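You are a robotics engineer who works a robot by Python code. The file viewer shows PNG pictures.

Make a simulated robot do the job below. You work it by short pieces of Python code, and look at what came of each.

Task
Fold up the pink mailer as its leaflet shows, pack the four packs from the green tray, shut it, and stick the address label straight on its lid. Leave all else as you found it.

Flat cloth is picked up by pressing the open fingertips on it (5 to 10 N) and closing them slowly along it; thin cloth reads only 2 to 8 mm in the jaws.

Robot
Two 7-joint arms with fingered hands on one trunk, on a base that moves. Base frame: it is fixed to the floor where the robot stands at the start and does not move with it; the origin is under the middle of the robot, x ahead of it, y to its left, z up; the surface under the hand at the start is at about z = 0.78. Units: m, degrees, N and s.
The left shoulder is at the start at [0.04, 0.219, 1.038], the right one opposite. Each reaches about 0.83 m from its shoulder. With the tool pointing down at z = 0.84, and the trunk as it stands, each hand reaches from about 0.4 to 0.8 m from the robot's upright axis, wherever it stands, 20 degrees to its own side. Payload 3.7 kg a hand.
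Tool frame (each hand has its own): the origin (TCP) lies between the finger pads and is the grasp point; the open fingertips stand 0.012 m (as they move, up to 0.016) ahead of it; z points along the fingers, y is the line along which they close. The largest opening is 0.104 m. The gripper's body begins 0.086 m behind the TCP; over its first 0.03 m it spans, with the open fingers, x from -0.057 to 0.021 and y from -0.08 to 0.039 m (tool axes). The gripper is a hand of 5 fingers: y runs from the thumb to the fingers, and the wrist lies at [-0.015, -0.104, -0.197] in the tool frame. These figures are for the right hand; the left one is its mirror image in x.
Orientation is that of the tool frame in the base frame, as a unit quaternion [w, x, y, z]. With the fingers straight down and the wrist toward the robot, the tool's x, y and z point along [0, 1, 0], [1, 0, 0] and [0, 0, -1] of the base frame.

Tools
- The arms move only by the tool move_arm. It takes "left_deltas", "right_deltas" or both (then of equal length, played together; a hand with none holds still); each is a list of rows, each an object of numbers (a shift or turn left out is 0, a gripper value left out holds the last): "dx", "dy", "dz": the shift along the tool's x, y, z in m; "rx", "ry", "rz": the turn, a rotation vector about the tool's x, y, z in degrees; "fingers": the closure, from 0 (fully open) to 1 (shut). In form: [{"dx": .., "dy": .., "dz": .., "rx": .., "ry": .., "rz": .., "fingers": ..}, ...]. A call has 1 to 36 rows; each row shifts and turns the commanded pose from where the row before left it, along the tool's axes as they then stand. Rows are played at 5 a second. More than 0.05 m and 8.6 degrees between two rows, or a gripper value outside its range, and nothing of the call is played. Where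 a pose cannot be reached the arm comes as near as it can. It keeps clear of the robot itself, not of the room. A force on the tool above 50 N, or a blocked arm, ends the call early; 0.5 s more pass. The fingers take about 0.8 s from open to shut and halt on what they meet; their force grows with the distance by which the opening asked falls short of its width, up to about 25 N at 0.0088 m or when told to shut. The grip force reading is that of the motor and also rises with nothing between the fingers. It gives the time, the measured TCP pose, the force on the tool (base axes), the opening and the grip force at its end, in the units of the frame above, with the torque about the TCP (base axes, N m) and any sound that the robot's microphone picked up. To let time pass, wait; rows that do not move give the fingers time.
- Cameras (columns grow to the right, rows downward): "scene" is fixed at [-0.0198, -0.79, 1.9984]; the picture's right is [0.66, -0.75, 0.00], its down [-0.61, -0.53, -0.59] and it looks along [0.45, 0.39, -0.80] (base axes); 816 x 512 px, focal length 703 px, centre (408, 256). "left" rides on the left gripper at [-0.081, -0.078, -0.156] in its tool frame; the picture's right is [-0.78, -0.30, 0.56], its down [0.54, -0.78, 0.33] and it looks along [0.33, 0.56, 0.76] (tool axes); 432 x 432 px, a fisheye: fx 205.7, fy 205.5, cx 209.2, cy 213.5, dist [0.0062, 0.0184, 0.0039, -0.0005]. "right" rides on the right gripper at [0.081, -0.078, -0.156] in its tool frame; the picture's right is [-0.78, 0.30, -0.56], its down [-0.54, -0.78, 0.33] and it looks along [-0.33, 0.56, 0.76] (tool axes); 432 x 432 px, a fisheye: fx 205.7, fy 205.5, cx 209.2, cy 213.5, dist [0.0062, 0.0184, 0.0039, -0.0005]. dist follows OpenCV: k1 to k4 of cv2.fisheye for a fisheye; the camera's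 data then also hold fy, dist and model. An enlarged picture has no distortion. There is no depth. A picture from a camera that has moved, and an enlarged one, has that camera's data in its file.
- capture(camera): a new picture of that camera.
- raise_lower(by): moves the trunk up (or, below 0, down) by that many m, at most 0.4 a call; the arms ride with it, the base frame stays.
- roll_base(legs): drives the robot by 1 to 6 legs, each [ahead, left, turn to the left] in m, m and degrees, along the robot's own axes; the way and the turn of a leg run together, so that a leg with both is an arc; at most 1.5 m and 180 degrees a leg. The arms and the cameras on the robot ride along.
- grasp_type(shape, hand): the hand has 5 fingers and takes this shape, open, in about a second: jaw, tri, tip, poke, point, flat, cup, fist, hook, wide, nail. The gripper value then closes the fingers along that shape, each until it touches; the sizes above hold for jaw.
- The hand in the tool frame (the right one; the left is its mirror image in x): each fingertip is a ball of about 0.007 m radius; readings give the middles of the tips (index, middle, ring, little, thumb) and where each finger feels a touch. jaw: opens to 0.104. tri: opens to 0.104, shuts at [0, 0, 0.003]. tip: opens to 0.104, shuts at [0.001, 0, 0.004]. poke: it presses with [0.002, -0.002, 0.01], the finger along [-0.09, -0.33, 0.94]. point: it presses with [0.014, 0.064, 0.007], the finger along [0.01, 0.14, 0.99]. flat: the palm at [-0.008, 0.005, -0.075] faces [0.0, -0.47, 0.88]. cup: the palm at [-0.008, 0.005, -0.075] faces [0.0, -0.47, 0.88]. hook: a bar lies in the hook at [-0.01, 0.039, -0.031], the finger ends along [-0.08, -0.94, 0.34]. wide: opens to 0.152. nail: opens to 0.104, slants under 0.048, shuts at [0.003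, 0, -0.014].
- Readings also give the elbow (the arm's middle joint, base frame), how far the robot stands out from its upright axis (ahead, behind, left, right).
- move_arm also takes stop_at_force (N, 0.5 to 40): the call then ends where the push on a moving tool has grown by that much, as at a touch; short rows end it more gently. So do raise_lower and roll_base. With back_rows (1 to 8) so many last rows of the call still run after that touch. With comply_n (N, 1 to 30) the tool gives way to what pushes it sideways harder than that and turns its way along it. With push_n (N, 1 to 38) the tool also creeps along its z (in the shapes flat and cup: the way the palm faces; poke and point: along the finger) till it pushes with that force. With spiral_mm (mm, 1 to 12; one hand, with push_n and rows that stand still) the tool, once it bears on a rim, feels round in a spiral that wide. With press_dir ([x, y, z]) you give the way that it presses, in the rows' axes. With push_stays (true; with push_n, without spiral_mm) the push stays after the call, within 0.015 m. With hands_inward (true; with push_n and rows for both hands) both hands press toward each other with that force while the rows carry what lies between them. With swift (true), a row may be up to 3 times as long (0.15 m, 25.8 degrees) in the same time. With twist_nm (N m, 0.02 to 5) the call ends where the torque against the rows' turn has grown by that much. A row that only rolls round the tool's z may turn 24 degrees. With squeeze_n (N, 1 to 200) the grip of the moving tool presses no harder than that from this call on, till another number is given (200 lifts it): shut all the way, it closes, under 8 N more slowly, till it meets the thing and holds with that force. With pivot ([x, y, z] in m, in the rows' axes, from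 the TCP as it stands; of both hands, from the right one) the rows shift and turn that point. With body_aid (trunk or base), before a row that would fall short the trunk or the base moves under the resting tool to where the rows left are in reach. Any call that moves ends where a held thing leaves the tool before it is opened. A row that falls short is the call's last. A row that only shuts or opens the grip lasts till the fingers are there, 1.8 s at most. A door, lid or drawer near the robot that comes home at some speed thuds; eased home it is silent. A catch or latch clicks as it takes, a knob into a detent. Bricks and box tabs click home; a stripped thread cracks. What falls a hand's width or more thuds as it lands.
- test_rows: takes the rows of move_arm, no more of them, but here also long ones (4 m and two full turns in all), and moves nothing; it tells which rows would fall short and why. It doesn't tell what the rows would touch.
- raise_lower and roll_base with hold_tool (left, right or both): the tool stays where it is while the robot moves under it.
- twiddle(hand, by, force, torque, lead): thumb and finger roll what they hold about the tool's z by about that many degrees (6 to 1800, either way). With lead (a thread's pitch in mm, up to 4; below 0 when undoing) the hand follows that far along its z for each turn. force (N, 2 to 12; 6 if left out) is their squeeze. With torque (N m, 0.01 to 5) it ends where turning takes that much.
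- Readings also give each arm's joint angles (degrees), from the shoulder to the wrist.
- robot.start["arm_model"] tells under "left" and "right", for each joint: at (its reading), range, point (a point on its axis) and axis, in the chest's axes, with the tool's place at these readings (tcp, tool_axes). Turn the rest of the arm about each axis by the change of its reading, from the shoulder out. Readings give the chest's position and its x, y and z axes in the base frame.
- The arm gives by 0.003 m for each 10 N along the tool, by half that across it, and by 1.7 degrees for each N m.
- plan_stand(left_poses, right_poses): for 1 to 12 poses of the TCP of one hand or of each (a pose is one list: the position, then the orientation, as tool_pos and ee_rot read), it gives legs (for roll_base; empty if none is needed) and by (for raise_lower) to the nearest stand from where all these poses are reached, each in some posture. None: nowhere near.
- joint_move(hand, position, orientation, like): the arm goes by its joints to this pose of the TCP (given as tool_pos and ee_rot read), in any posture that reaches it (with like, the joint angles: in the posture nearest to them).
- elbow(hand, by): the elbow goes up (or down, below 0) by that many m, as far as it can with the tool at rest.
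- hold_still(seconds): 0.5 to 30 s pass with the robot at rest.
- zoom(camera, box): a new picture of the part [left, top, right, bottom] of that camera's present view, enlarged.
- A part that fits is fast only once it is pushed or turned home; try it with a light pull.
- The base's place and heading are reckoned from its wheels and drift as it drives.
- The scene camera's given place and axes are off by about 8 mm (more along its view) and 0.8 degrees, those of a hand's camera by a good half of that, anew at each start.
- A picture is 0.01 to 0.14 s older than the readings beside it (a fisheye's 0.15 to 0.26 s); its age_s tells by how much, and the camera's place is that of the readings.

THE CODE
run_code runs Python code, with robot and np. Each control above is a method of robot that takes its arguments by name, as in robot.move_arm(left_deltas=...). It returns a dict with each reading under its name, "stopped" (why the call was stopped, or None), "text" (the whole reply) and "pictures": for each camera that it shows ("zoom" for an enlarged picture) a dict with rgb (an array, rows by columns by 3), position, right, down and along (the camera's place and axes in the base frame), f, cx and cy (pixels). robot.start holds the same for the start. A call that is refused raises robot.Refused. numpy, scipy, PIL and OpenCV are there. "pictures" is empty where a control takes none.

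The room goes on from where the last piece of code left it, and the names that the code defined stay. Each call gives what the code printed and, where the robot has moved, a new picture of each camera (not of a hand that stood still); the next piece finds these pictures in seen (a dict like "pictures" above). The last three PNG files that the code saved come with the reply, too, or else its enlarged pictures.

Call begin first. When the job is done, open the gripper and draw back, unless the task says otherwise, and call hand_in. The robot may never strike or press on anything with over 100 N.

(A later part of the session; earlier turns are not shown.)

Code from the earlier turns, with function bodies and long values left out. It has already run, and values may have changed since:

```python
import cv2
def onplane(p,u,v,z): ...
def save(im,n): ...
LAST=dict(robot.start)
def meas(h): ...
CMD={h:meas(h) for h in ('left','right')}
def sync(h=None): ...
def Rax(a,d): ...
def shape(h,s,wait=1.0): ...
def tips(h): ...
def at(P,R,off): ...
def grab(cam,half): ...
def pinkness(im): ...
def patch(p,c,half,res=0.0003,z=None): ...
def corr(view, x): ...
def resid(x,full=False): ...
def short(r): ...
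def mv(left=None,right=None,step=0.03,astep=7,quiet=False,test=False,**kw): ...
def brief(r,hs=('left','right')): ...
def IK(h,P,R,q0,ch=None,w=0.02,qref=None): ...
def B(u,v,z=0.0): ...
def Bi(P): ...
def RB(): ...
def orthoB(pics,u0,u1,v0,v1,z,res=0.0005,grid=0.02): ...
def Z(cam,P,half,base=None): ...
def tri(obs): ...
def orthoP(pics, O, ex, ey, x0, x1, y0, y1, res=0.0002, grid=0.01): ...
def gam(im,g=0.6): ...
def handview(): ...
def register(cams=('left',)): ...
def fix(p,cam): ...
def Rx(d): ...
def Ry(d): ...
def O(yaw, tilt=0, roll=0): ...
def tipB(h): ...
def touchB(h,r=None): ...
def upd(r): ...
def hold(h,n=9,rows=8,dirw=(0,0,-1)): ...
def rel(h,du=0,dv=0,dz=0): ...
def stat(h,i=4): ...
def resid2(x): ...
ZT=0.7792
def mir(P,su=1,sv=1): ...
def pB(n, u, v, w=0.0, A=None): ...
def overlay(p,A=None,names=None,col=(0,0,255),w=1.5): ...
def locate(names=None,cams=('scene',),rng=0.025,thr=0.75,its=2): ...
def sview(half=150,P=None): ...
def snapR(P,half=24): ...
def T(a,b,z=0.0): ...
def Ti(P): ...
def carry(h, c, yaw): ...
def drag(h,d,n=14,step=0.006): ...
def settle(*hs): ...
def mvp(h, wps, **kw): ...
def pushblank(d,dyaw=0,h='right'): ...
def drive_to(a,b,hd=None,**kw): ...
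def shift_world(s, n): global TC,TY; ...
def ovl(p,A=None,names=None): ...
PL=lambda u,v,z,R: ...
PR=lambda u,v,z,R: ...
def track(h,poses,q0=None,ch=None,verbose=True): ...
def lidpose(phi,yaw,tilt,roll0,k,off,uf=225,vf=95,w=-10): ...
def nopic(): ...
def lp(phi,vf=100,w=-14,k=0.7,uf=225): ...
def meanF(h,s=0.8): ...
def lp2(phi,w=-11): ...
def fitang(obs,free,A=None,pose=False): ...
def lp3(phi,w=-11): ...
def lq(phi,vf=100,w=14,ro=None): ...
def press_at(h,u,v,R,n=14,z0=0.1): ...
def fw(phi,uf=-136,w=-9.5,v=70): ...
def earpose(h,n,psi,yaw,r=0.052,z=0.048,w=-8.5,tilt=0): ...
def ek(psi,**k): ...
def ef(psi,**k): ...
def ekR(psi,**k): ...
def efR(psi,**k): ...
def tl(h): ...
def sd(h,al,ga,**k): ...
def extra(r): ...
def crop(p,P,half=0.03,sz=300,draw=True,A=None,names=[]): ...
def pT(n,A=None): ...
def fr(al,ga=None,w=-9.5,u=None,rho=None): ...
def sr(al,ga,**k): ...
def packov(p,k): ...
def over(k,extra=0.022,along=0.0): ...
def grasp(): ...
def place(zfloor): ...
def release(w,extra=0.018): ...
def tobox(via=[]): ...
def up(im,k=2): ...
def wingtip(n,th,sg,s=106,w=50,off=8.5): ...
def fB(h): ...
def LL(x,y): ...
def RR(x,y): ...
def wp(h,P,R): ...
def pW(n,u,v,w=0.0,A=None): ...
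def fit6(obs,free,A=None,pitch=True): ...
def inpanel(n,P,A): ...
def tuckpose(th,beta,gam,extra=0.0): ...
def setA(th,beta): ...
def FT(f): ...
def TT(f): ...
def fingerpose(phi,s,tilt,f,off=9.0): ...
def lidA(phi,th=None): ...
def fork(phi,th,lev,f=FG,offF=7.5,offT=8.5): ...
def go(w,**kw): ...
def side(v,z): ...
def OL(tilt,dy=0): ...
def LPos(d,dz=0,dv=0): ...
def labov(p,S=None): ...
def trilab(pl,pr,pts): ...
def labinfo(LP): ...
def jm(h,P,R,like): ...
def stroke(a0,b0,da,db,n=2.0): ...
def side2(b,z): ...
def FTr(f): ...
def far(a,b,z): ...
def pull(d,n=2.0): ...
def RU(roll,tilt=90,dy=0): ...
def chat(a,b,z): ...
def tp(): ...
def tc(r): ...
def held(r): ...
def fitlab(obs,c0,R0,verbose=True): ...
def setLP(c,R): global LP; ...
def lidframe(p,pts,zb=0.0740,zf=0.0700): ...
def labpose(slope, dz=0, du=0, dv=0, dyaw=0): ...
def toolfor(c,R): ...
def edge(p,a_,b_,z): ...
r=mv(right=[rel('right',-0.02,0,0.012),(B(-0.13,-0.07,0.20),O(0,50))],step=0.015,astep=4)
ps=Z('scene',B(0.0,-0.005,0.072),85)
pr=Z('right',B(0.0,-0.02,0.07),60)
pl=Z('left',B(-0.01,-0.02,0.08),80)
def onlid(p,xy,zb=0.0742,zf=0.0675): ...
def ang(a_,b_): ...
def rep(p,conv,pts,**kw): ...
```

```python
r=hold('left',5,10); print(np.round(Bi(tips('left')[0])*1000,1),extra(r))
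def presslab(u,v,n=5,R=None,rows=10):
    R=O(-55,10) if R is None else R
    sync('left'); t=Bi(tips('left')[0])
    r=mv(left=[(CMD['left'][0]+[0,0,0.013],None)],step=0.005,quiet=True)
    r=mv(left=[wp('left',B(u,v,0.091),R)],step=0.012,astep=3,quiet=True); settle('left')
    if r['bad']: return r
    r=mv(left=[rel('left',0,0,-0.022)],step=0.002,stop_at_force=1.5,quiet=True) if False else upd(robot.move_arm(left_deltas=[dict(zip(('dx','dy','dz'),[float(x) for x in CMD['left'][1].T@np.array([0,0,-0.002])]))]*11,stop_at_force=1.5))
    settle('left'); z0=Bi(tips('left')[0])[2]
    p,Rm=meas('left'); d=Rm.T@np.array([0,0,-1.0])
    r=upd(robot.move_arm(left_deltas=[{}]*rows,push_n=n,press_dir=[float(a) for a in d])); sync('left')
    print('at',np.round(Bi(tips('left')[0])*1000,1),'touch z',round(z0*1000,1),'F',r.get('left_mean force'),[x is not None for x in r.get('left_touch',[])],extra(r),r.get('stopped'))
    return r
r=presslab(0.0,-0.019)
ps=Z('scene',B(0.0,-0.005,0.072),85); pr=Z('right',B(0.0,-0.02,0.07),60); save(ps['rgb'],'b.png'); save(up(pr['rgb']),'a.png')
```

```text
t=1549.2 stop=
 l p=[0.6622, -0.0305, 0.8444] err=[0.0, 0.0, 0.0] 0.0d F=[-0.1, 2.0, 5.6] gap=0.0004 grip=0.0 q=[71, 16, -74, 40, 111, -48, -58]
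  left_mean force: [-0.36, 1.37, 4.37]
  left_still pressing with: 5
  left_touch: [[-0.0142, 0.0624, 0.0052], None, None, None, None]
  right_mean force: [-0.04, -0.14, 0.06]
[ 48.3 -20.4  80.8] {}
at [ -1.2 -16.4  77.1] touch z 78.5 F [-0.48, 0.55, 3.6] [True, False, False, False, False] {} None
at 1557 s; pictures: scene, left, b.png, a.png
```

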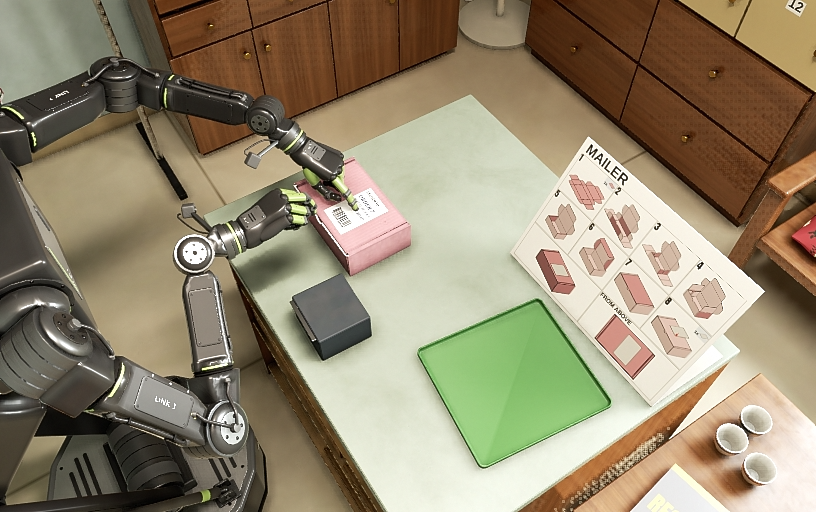

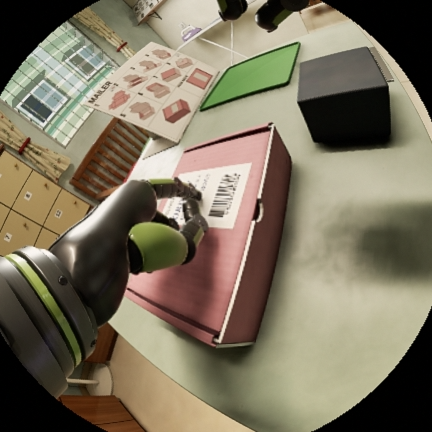

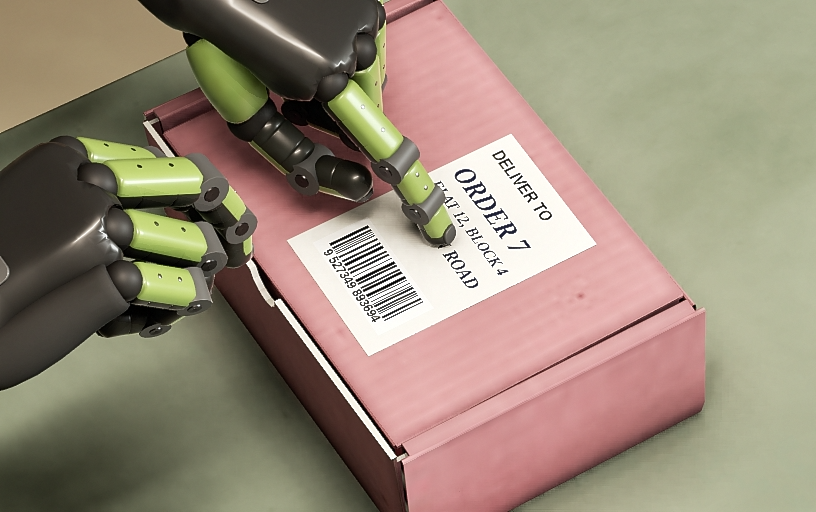

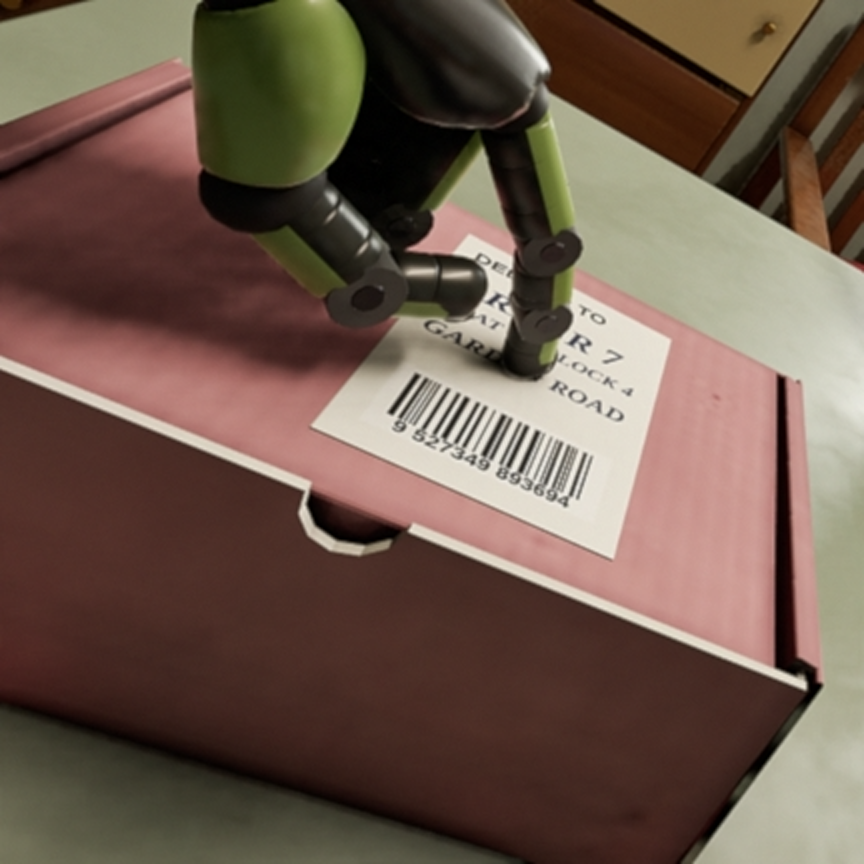

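```python
r=mv(right=[(B(-0.14,-0.13,0.22),O(0,45))],step=0.02,quiet=True)
r=hold('left',6,8)
for (u,v,hd) in [(-0.042,-0.020,-70),(-0.044,0.006,-70),(-0.044,-0.046,-70),(0.0,-0.047,-60),(0.044,-0.047,-50),(0.044,0.004,-50),(0.0,0.005,-60)]:
    r=presslab(u,v,6,O(hd,9),12)
    if r.get('stopped'): break
sync('left'); r=mv(left=[(CMD['left'][0]+[0,0,0.015],None),wp('left',B(0.03,0.06,0.17),O(-65,12))],step=0.012)
ps=Z('scene',B(0.0,0.0,0.06),95); pr=Z('right',B(0.0,-0.0,0.06),65); pl=Z('left',B(0,0.0,0.07),85)
save(up(ps['rgb']),'b.png'); save(up(np.hstack([pl['rgb'],pr['rgb']])),'a.png')
```

```text
t=1560.2 stop=
 l p=[0.6072, -0.0127, 0.8444] err=[0.0, 0.0, 0.0] 0.0d F=[-2.2, 1.8, 6.9] gap=0.0 grip=0.0 q=[74, 29, -88, 71, 94, -35, -21]
  left_mean force: [-0.98, 1.29, 5.52]
  left_still pressing with: 6
  left_touch: [[-0.0139, 0.0613, 0.0052], None, None, None, None]
  right_mean force: [0.07, -0.19, -0.11]
at [-42.7 -20.6  76.6] touch z 77.6 F [0.13, 0.91, 4.67] [True, False, False, False, False] {} None
at [-44.6   7.4  77.3] touch z 77.5 F [-0.26, 1.0, 4.68] [True, False, False, False, False] {} None
at [-44.6 -44.3  75.6] touch z 77.4 F [-0.6, 0.99, 4.81] [True, False, False, False, False] {} None
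at [  0.8 -46.9  77. ] touch z 78.4 F [-0.34, 1.0, 4.58] [True, False, False, False, False] {} None
at [ 44.2 -44.5  80.3] touch z 79.9 F [-0.25, 0.91, 4.85] [True, False, False, False, False] {} None
at [40.   2.9 79.1] touch z 80.5 F [-0.32, 1.04, 4.33] [True, False, False, False, False] {} None
at [ 0.2  5.9 77.6] touch z 78.5 F [0.01, 0.78, 4.76] [True, False, False, False, False] {} None
t=1616.9 stop=
 l p=[0.67, 0.0535, 0.9311] err=[1.5, 0.4, -4.8] 0.8d F=[0.1, -0.8, 0.1] gap=0.096 grip=0.1 q=[76, 27, -65, 51, 106, -63, -53]
at 1617 s; pictures: scene, right, left, b.png, a.png
```

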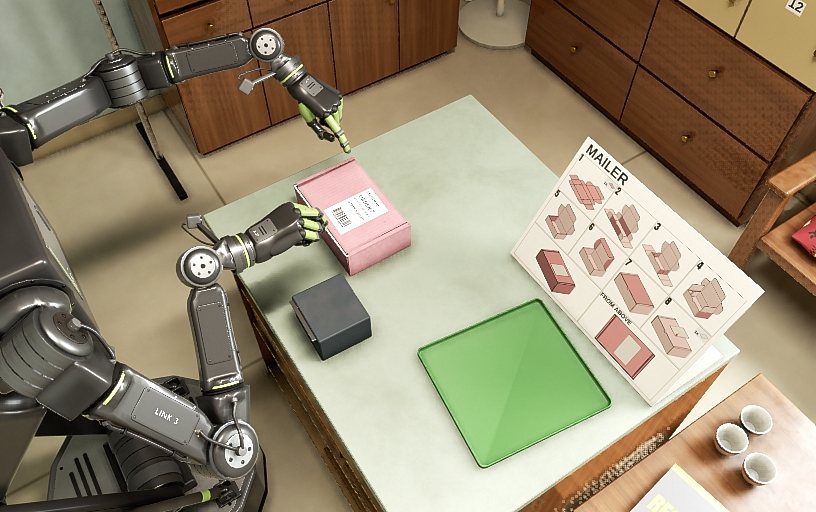

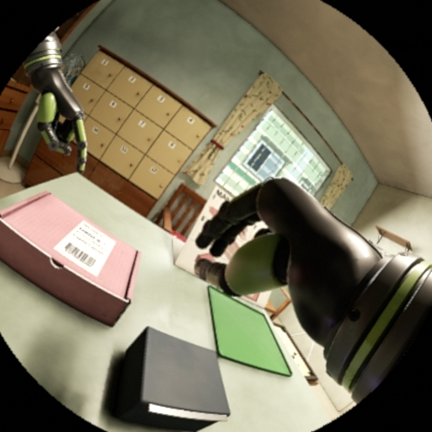

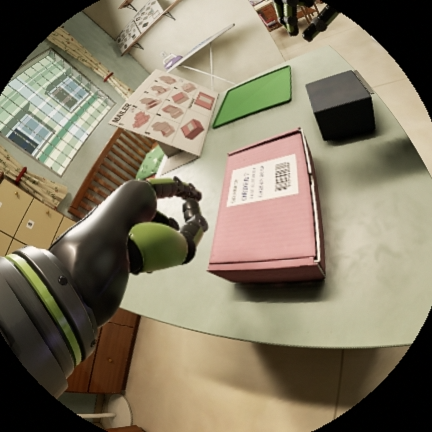

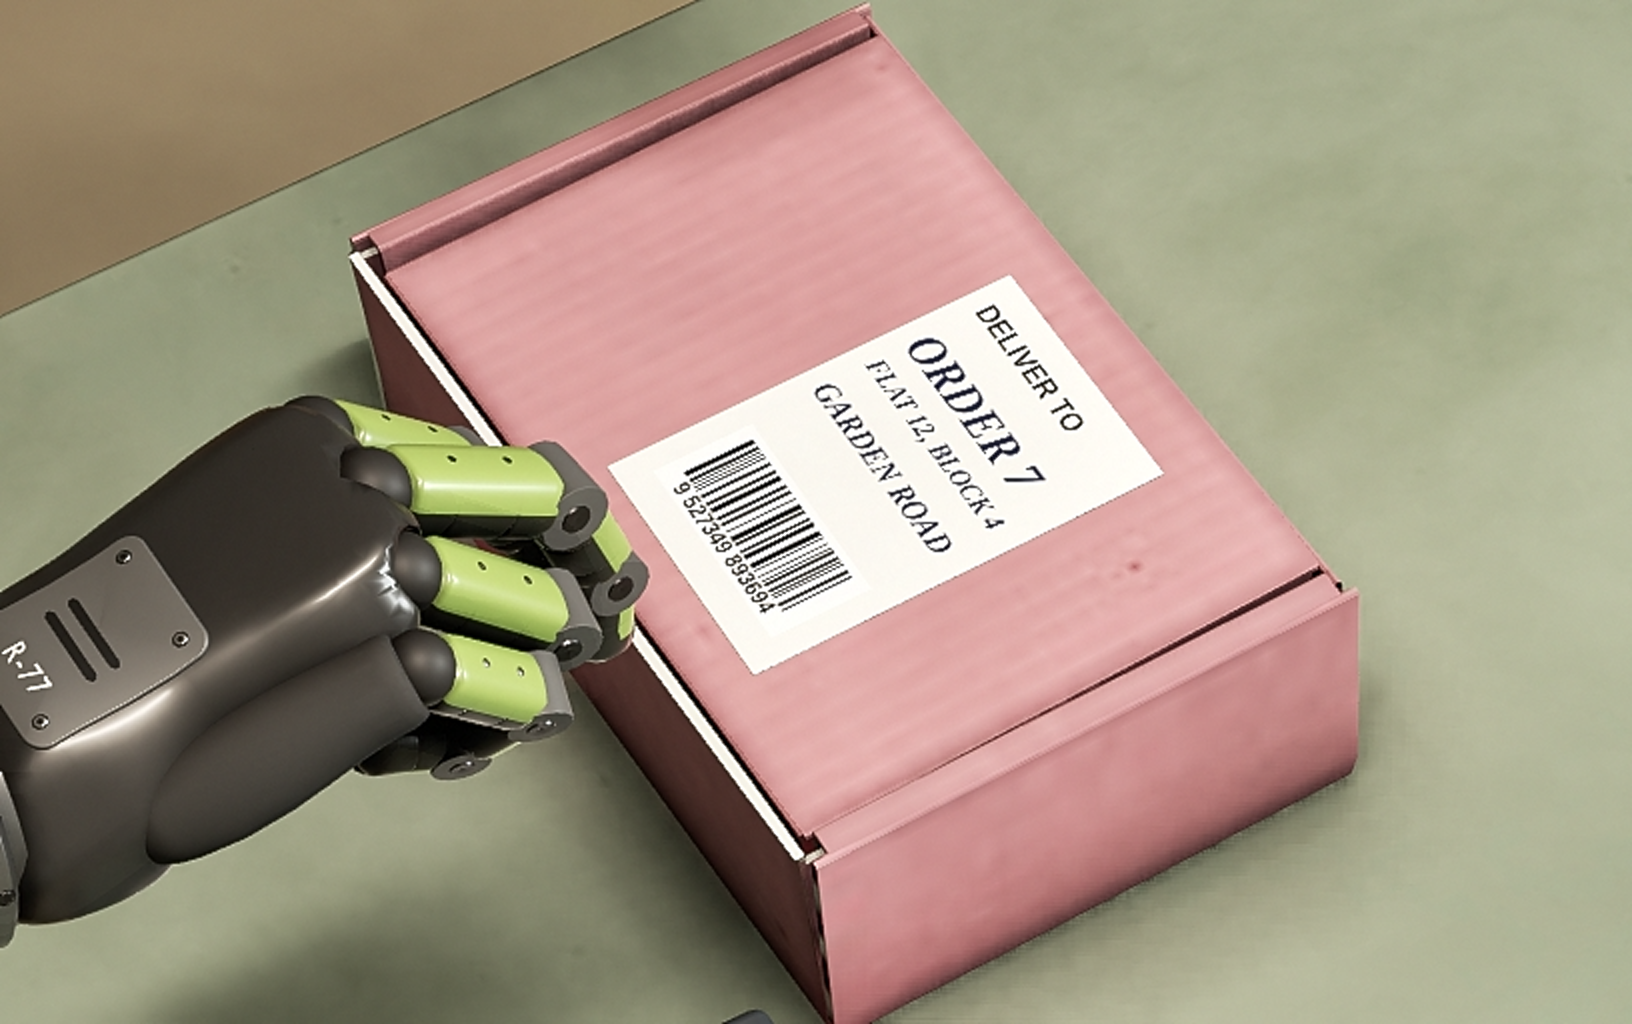

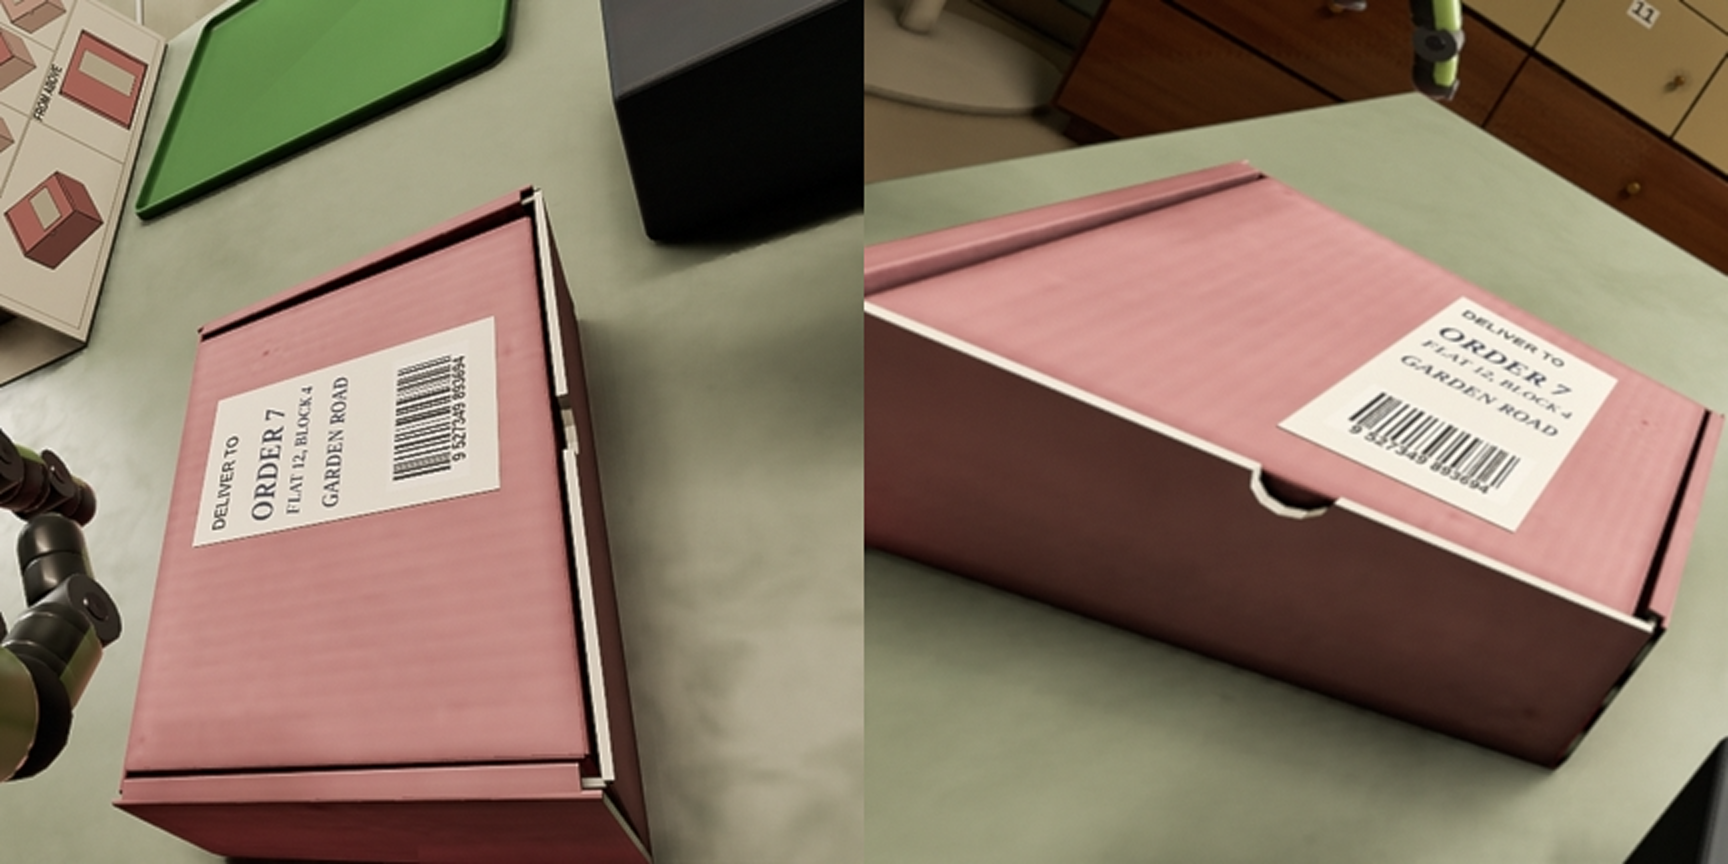

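```python
rep(pl,LL,{'NL':(499,489),'NR':(494,316),'FR':(218,401),'FL':(193,547),'lFR':(530,218),'lBR':(199,344),'lFL':(589,753),'lBL':(125,770)},zf=0.069)
r=mv(right=[(B(-0.16,-0.16,0.22),O(0,45))],step=0.02,quiet=True)
Rp=O(-75,12)
r=mvp('left',[wp('left',B(-0.044,0.029,0.11),Rp),wp('left',B(-0.044,0.029,0.087),Rp)],step=0.012,astep=3)
r=upd(robot.move_arm(left_deltas=[dict(zip(('dx','dy','dz'),[float(x) for x in CMD['left'][1].T@np.array([0,0,-0.001])]))]*15,stop_at_force=1.2)); settle('left')
print(np.round(Bi(tips('left')[0])*1000,1),fB('left'))
def shot():
    return Z('scene',B(-0.01,-0.045,0.07),68)
s0=shot()
def slide(dv,n=1.5):
    r=mv(left=[rel('left',0,dv,0),(None,None)],step=0.001,push_n=n,press_dir=[float(x) for x in CMD['left'][1].T@np.array([0,0,-1.0])],quiet=True)
    print(np.round(Bi(tips('left')[0])*1000,1),fB('left'),r.get('left_touch'))
slide(-0.0105)
s1=shot()
d=np.abs(s1['rgb'].astype(int)-s0['rgb'].astype(int)).astype(np.uint8)
save(np.vstack([np.hstack([s0['rgb'],s1['rgb']]),np.hstack([np.clip(d.astype(int)*3,0,255).astype(np.uint8),np.zeros_like(d)])]),'a.png')
```

```text
{'NL': [-56.6, 17.9], 'NR': [-59.0, -59.6], 'FR': [55.8, -62.2], 'FL': [57.1, 15.0], 'lFR': [-74.1, -105.5], 'lBR': [71.9, -105.1], 'lFL': [-73.1, 105.5], 'lBL': [71.4, 105.9]}
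 lab right -1.34; lab left -1.49; lab near -1.80; lab far -0.96; lid right 0.15; lid left 0.16; lid front -0.29; lid back 0.14;
[-44.6  29.9  76.3] [0.3, 0.7, 0.7]
[-42.3  22.5  75.9] [-0.8, 1.5, 1.4] [[-0.0148, 0.0616, 0.0054], None, None, None, None]
at 1628 s; pictures: scene, right, left, a.png
```

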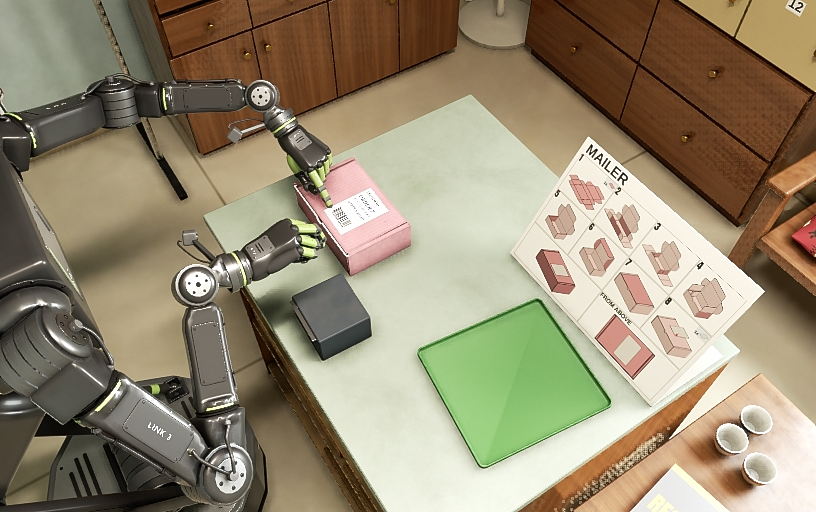

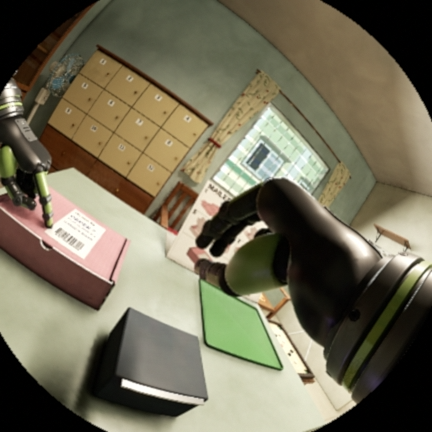

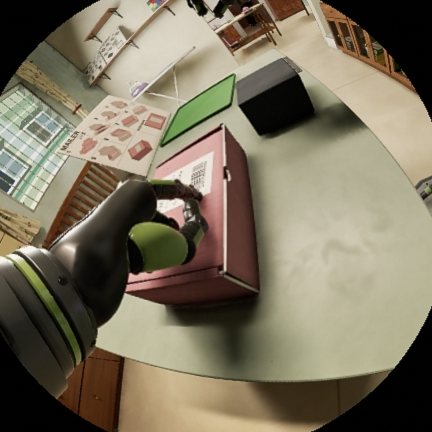

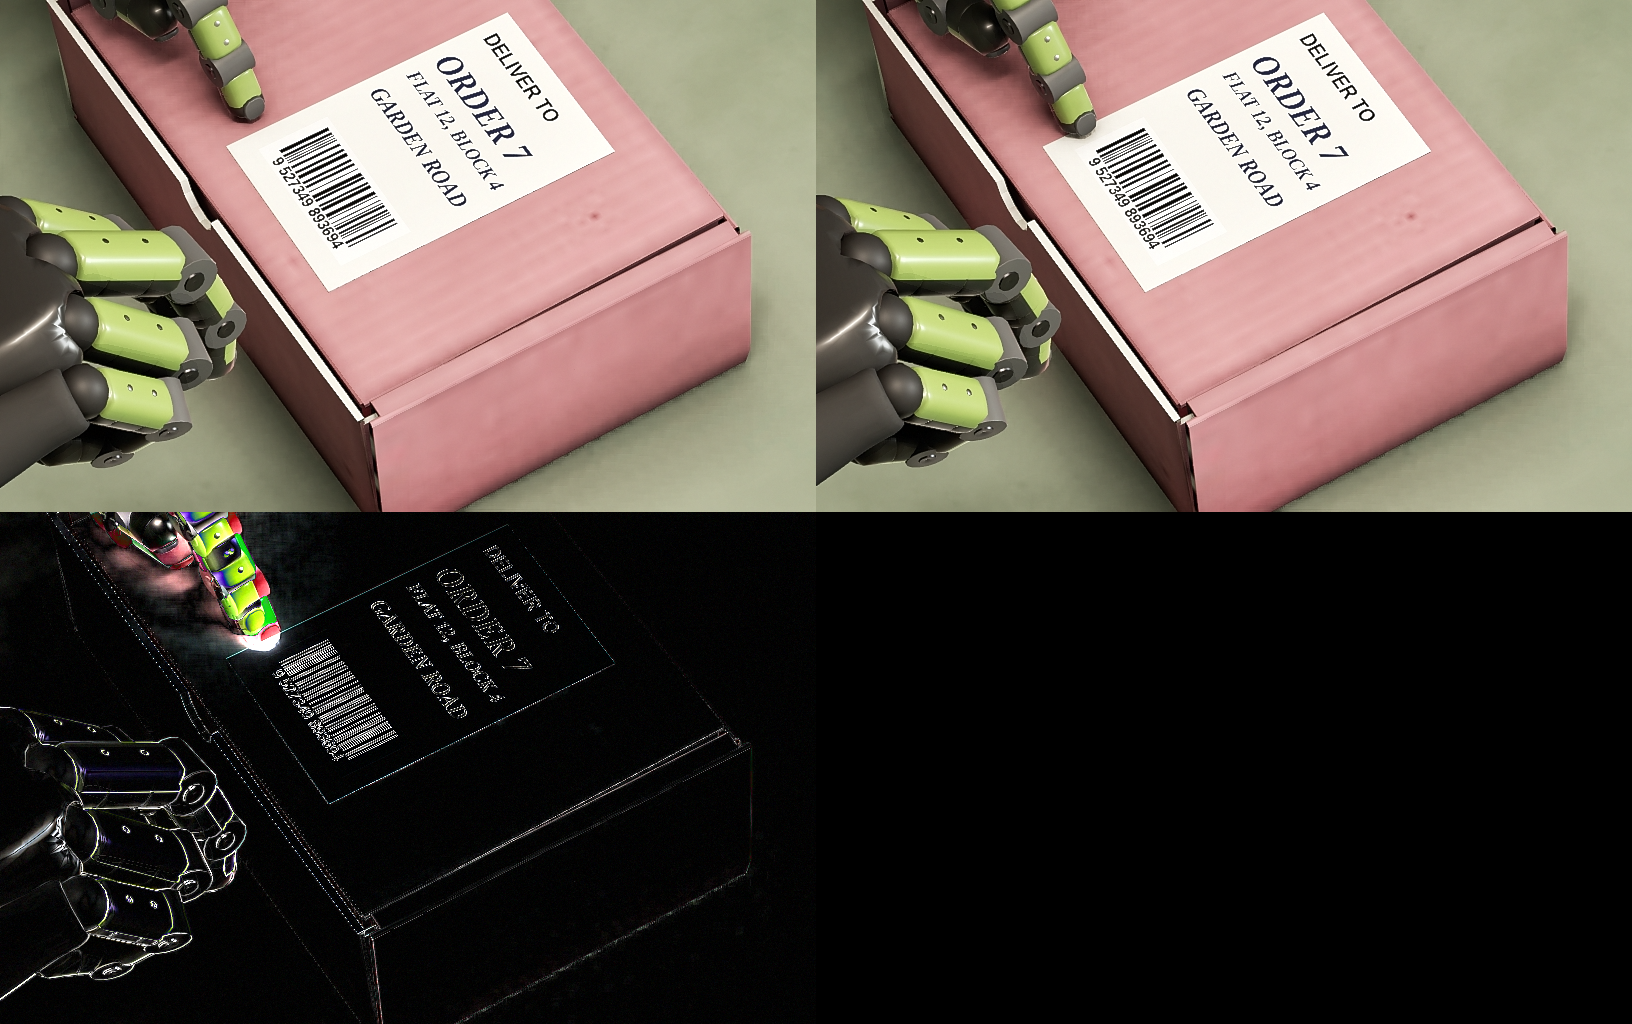

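```python
slide(-0.0065)
s2=shot()
def cmpshots(a_,b_):
    ga=cv2.cvtColor(a_['rgb'],cv2.COLOR_RGB2GRAY).astype(np.float32); gb=cv2.cvtColor(b_['rgb'],cv2.COLOR_RGB2GRAY).astype(np.float32)
    out={}
    for n,(x,y) in {'labNR':(329,285),'labFR':(605,150),'boxFR':(372,412),'boxBR':(730,222)}.items():
        h=22; t=ga[y-h:y+h,x-h:x+h]; S=gb[y-h-25:y+h+25,x-h-25:x+h+25]; m=cv2.matchTemplate(S,t,cv2.TM_CCOEFF_NORMED); j,i=np.unravel_index(m.argmax(),m.shape); out[n]=(int(i-25),int(j-25))
    print(out)
cmpshots(s0,s2)
d=np.abs(s2['rgb'].astype(int)-s0['rgb'].astype(int)).astype(np.uint8)
save(np.hstack([s2['rgb'],np.clip(d.astype(int)*3,0,255).astype(np.uint8)]),'a.png')
```

```text
[-42.4  15.6  76.5] [-0.3, -0.3, 0.4] [[-0.0138, 0.0611, 0.0062], None, None, None, None]
{'labNR': (2, 1), 'labFR': (1, 0), 'boxFR': (2, 1), 'boxBR': (2, 0)}
at 1630 s; pictures: scene, left, a.png
```

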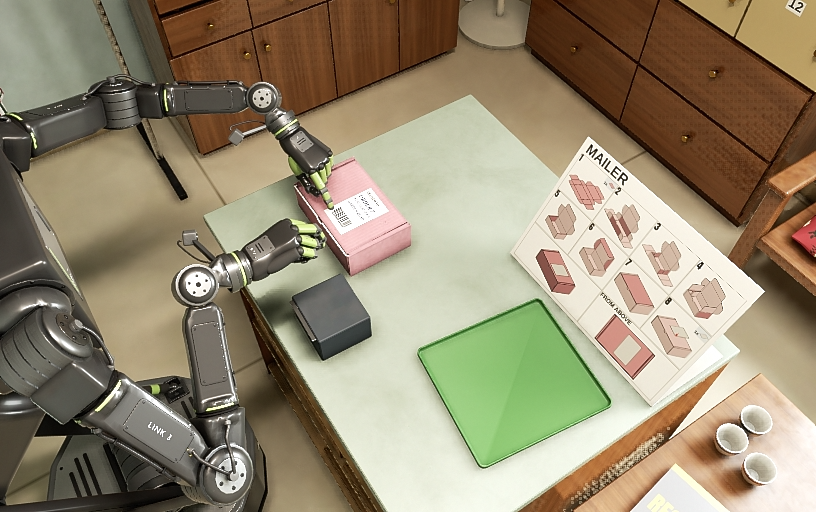

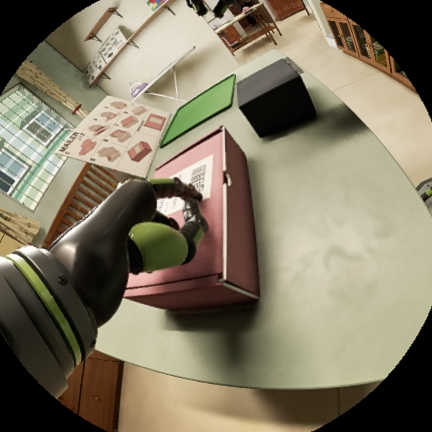

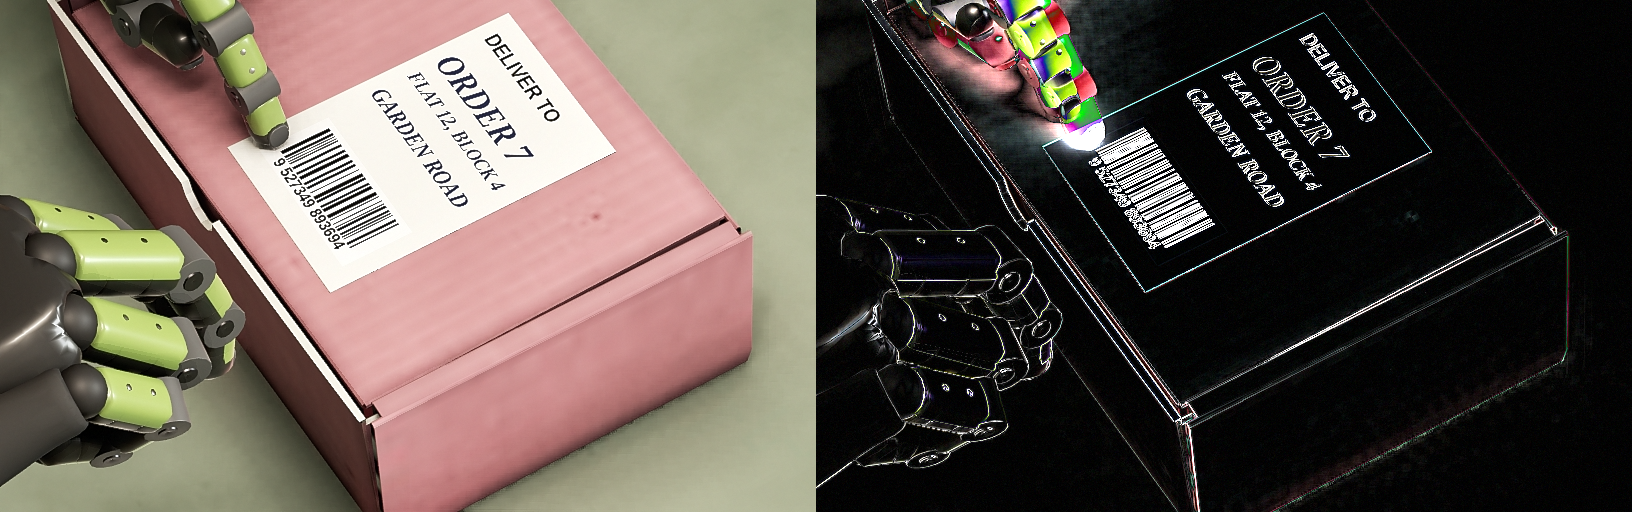

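```python
sync()
r=mv(left=[(CMD['left'][0]+[0,0,0.02],None)],step=0.005,quiet=True)
r=mv(left=[wp('left',B(-0.06,0.12,0.24),O(-50,14))],right=[(B(-0.17,-0.2,0.26),O(0,40))],step=0.02,astep=4)
shape('left','jaw',0); shape('right','jaw',0)
r=mv(left=[(None,None,0.0)],right=[(None,None,0.0)],squeeze_n=200,quiet=True)
upd(robot.hold_still(seconds=5)); print(LAST['left_finger_gap'],LAST['right_finger_gap'])
ps=Z('scene',B(0.0,0.0,0.05),100); pr=Z('right',B(0.0,-0.0,0.04),55); pl=Z('left',B(0,0.0,0.05),60)
save(up(ps['rgb']),'b.png'); save(up(np.hstack([pl['rgb'],pr['rgb']])),'a.png')
now=robot.capture(camera='scene')['pictures']['scene']['rgb']; st=robot.start['pictures']['scene']['rgb']
d=np.clip(np.abs(now.astype(int)-st.astype(int))*3,0,255).astype(np.uint8)
save(np.vstack([np.hstack([st,now]),np.hstack([d,(st//2+now//2)])]),'c.png')
```

```text
t=1632.3 stop=
 l p=[0.5938, 0.0496, 0.8944] err=[12.5, -83.6, -109.3] 19.7d F=[0.1, -0.4, 0.3] gap=0.0 grip=0.0 q=[67, 37, -66, 75, 102, -56, -46]
 r p=[0.4191, -0.178, 1.0057] err=[16.1, 30.2, -33.5] 4.3d F=[-0.6, 0.8, -0.1] gap=0.0044 grip=0.0 q=[17, 27, -29, 143, 164, 76, -140]
  right hand out of reach, approached as far as the arm can: row 2 (row 2: joint 4, 5 at its end (1 is at the shoulder); short by 0.004 m and 0.0 degrees)
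0.0968 0.1041
at 1644 s; pictures: scene, right, left, b.png, a.png, c.png
```

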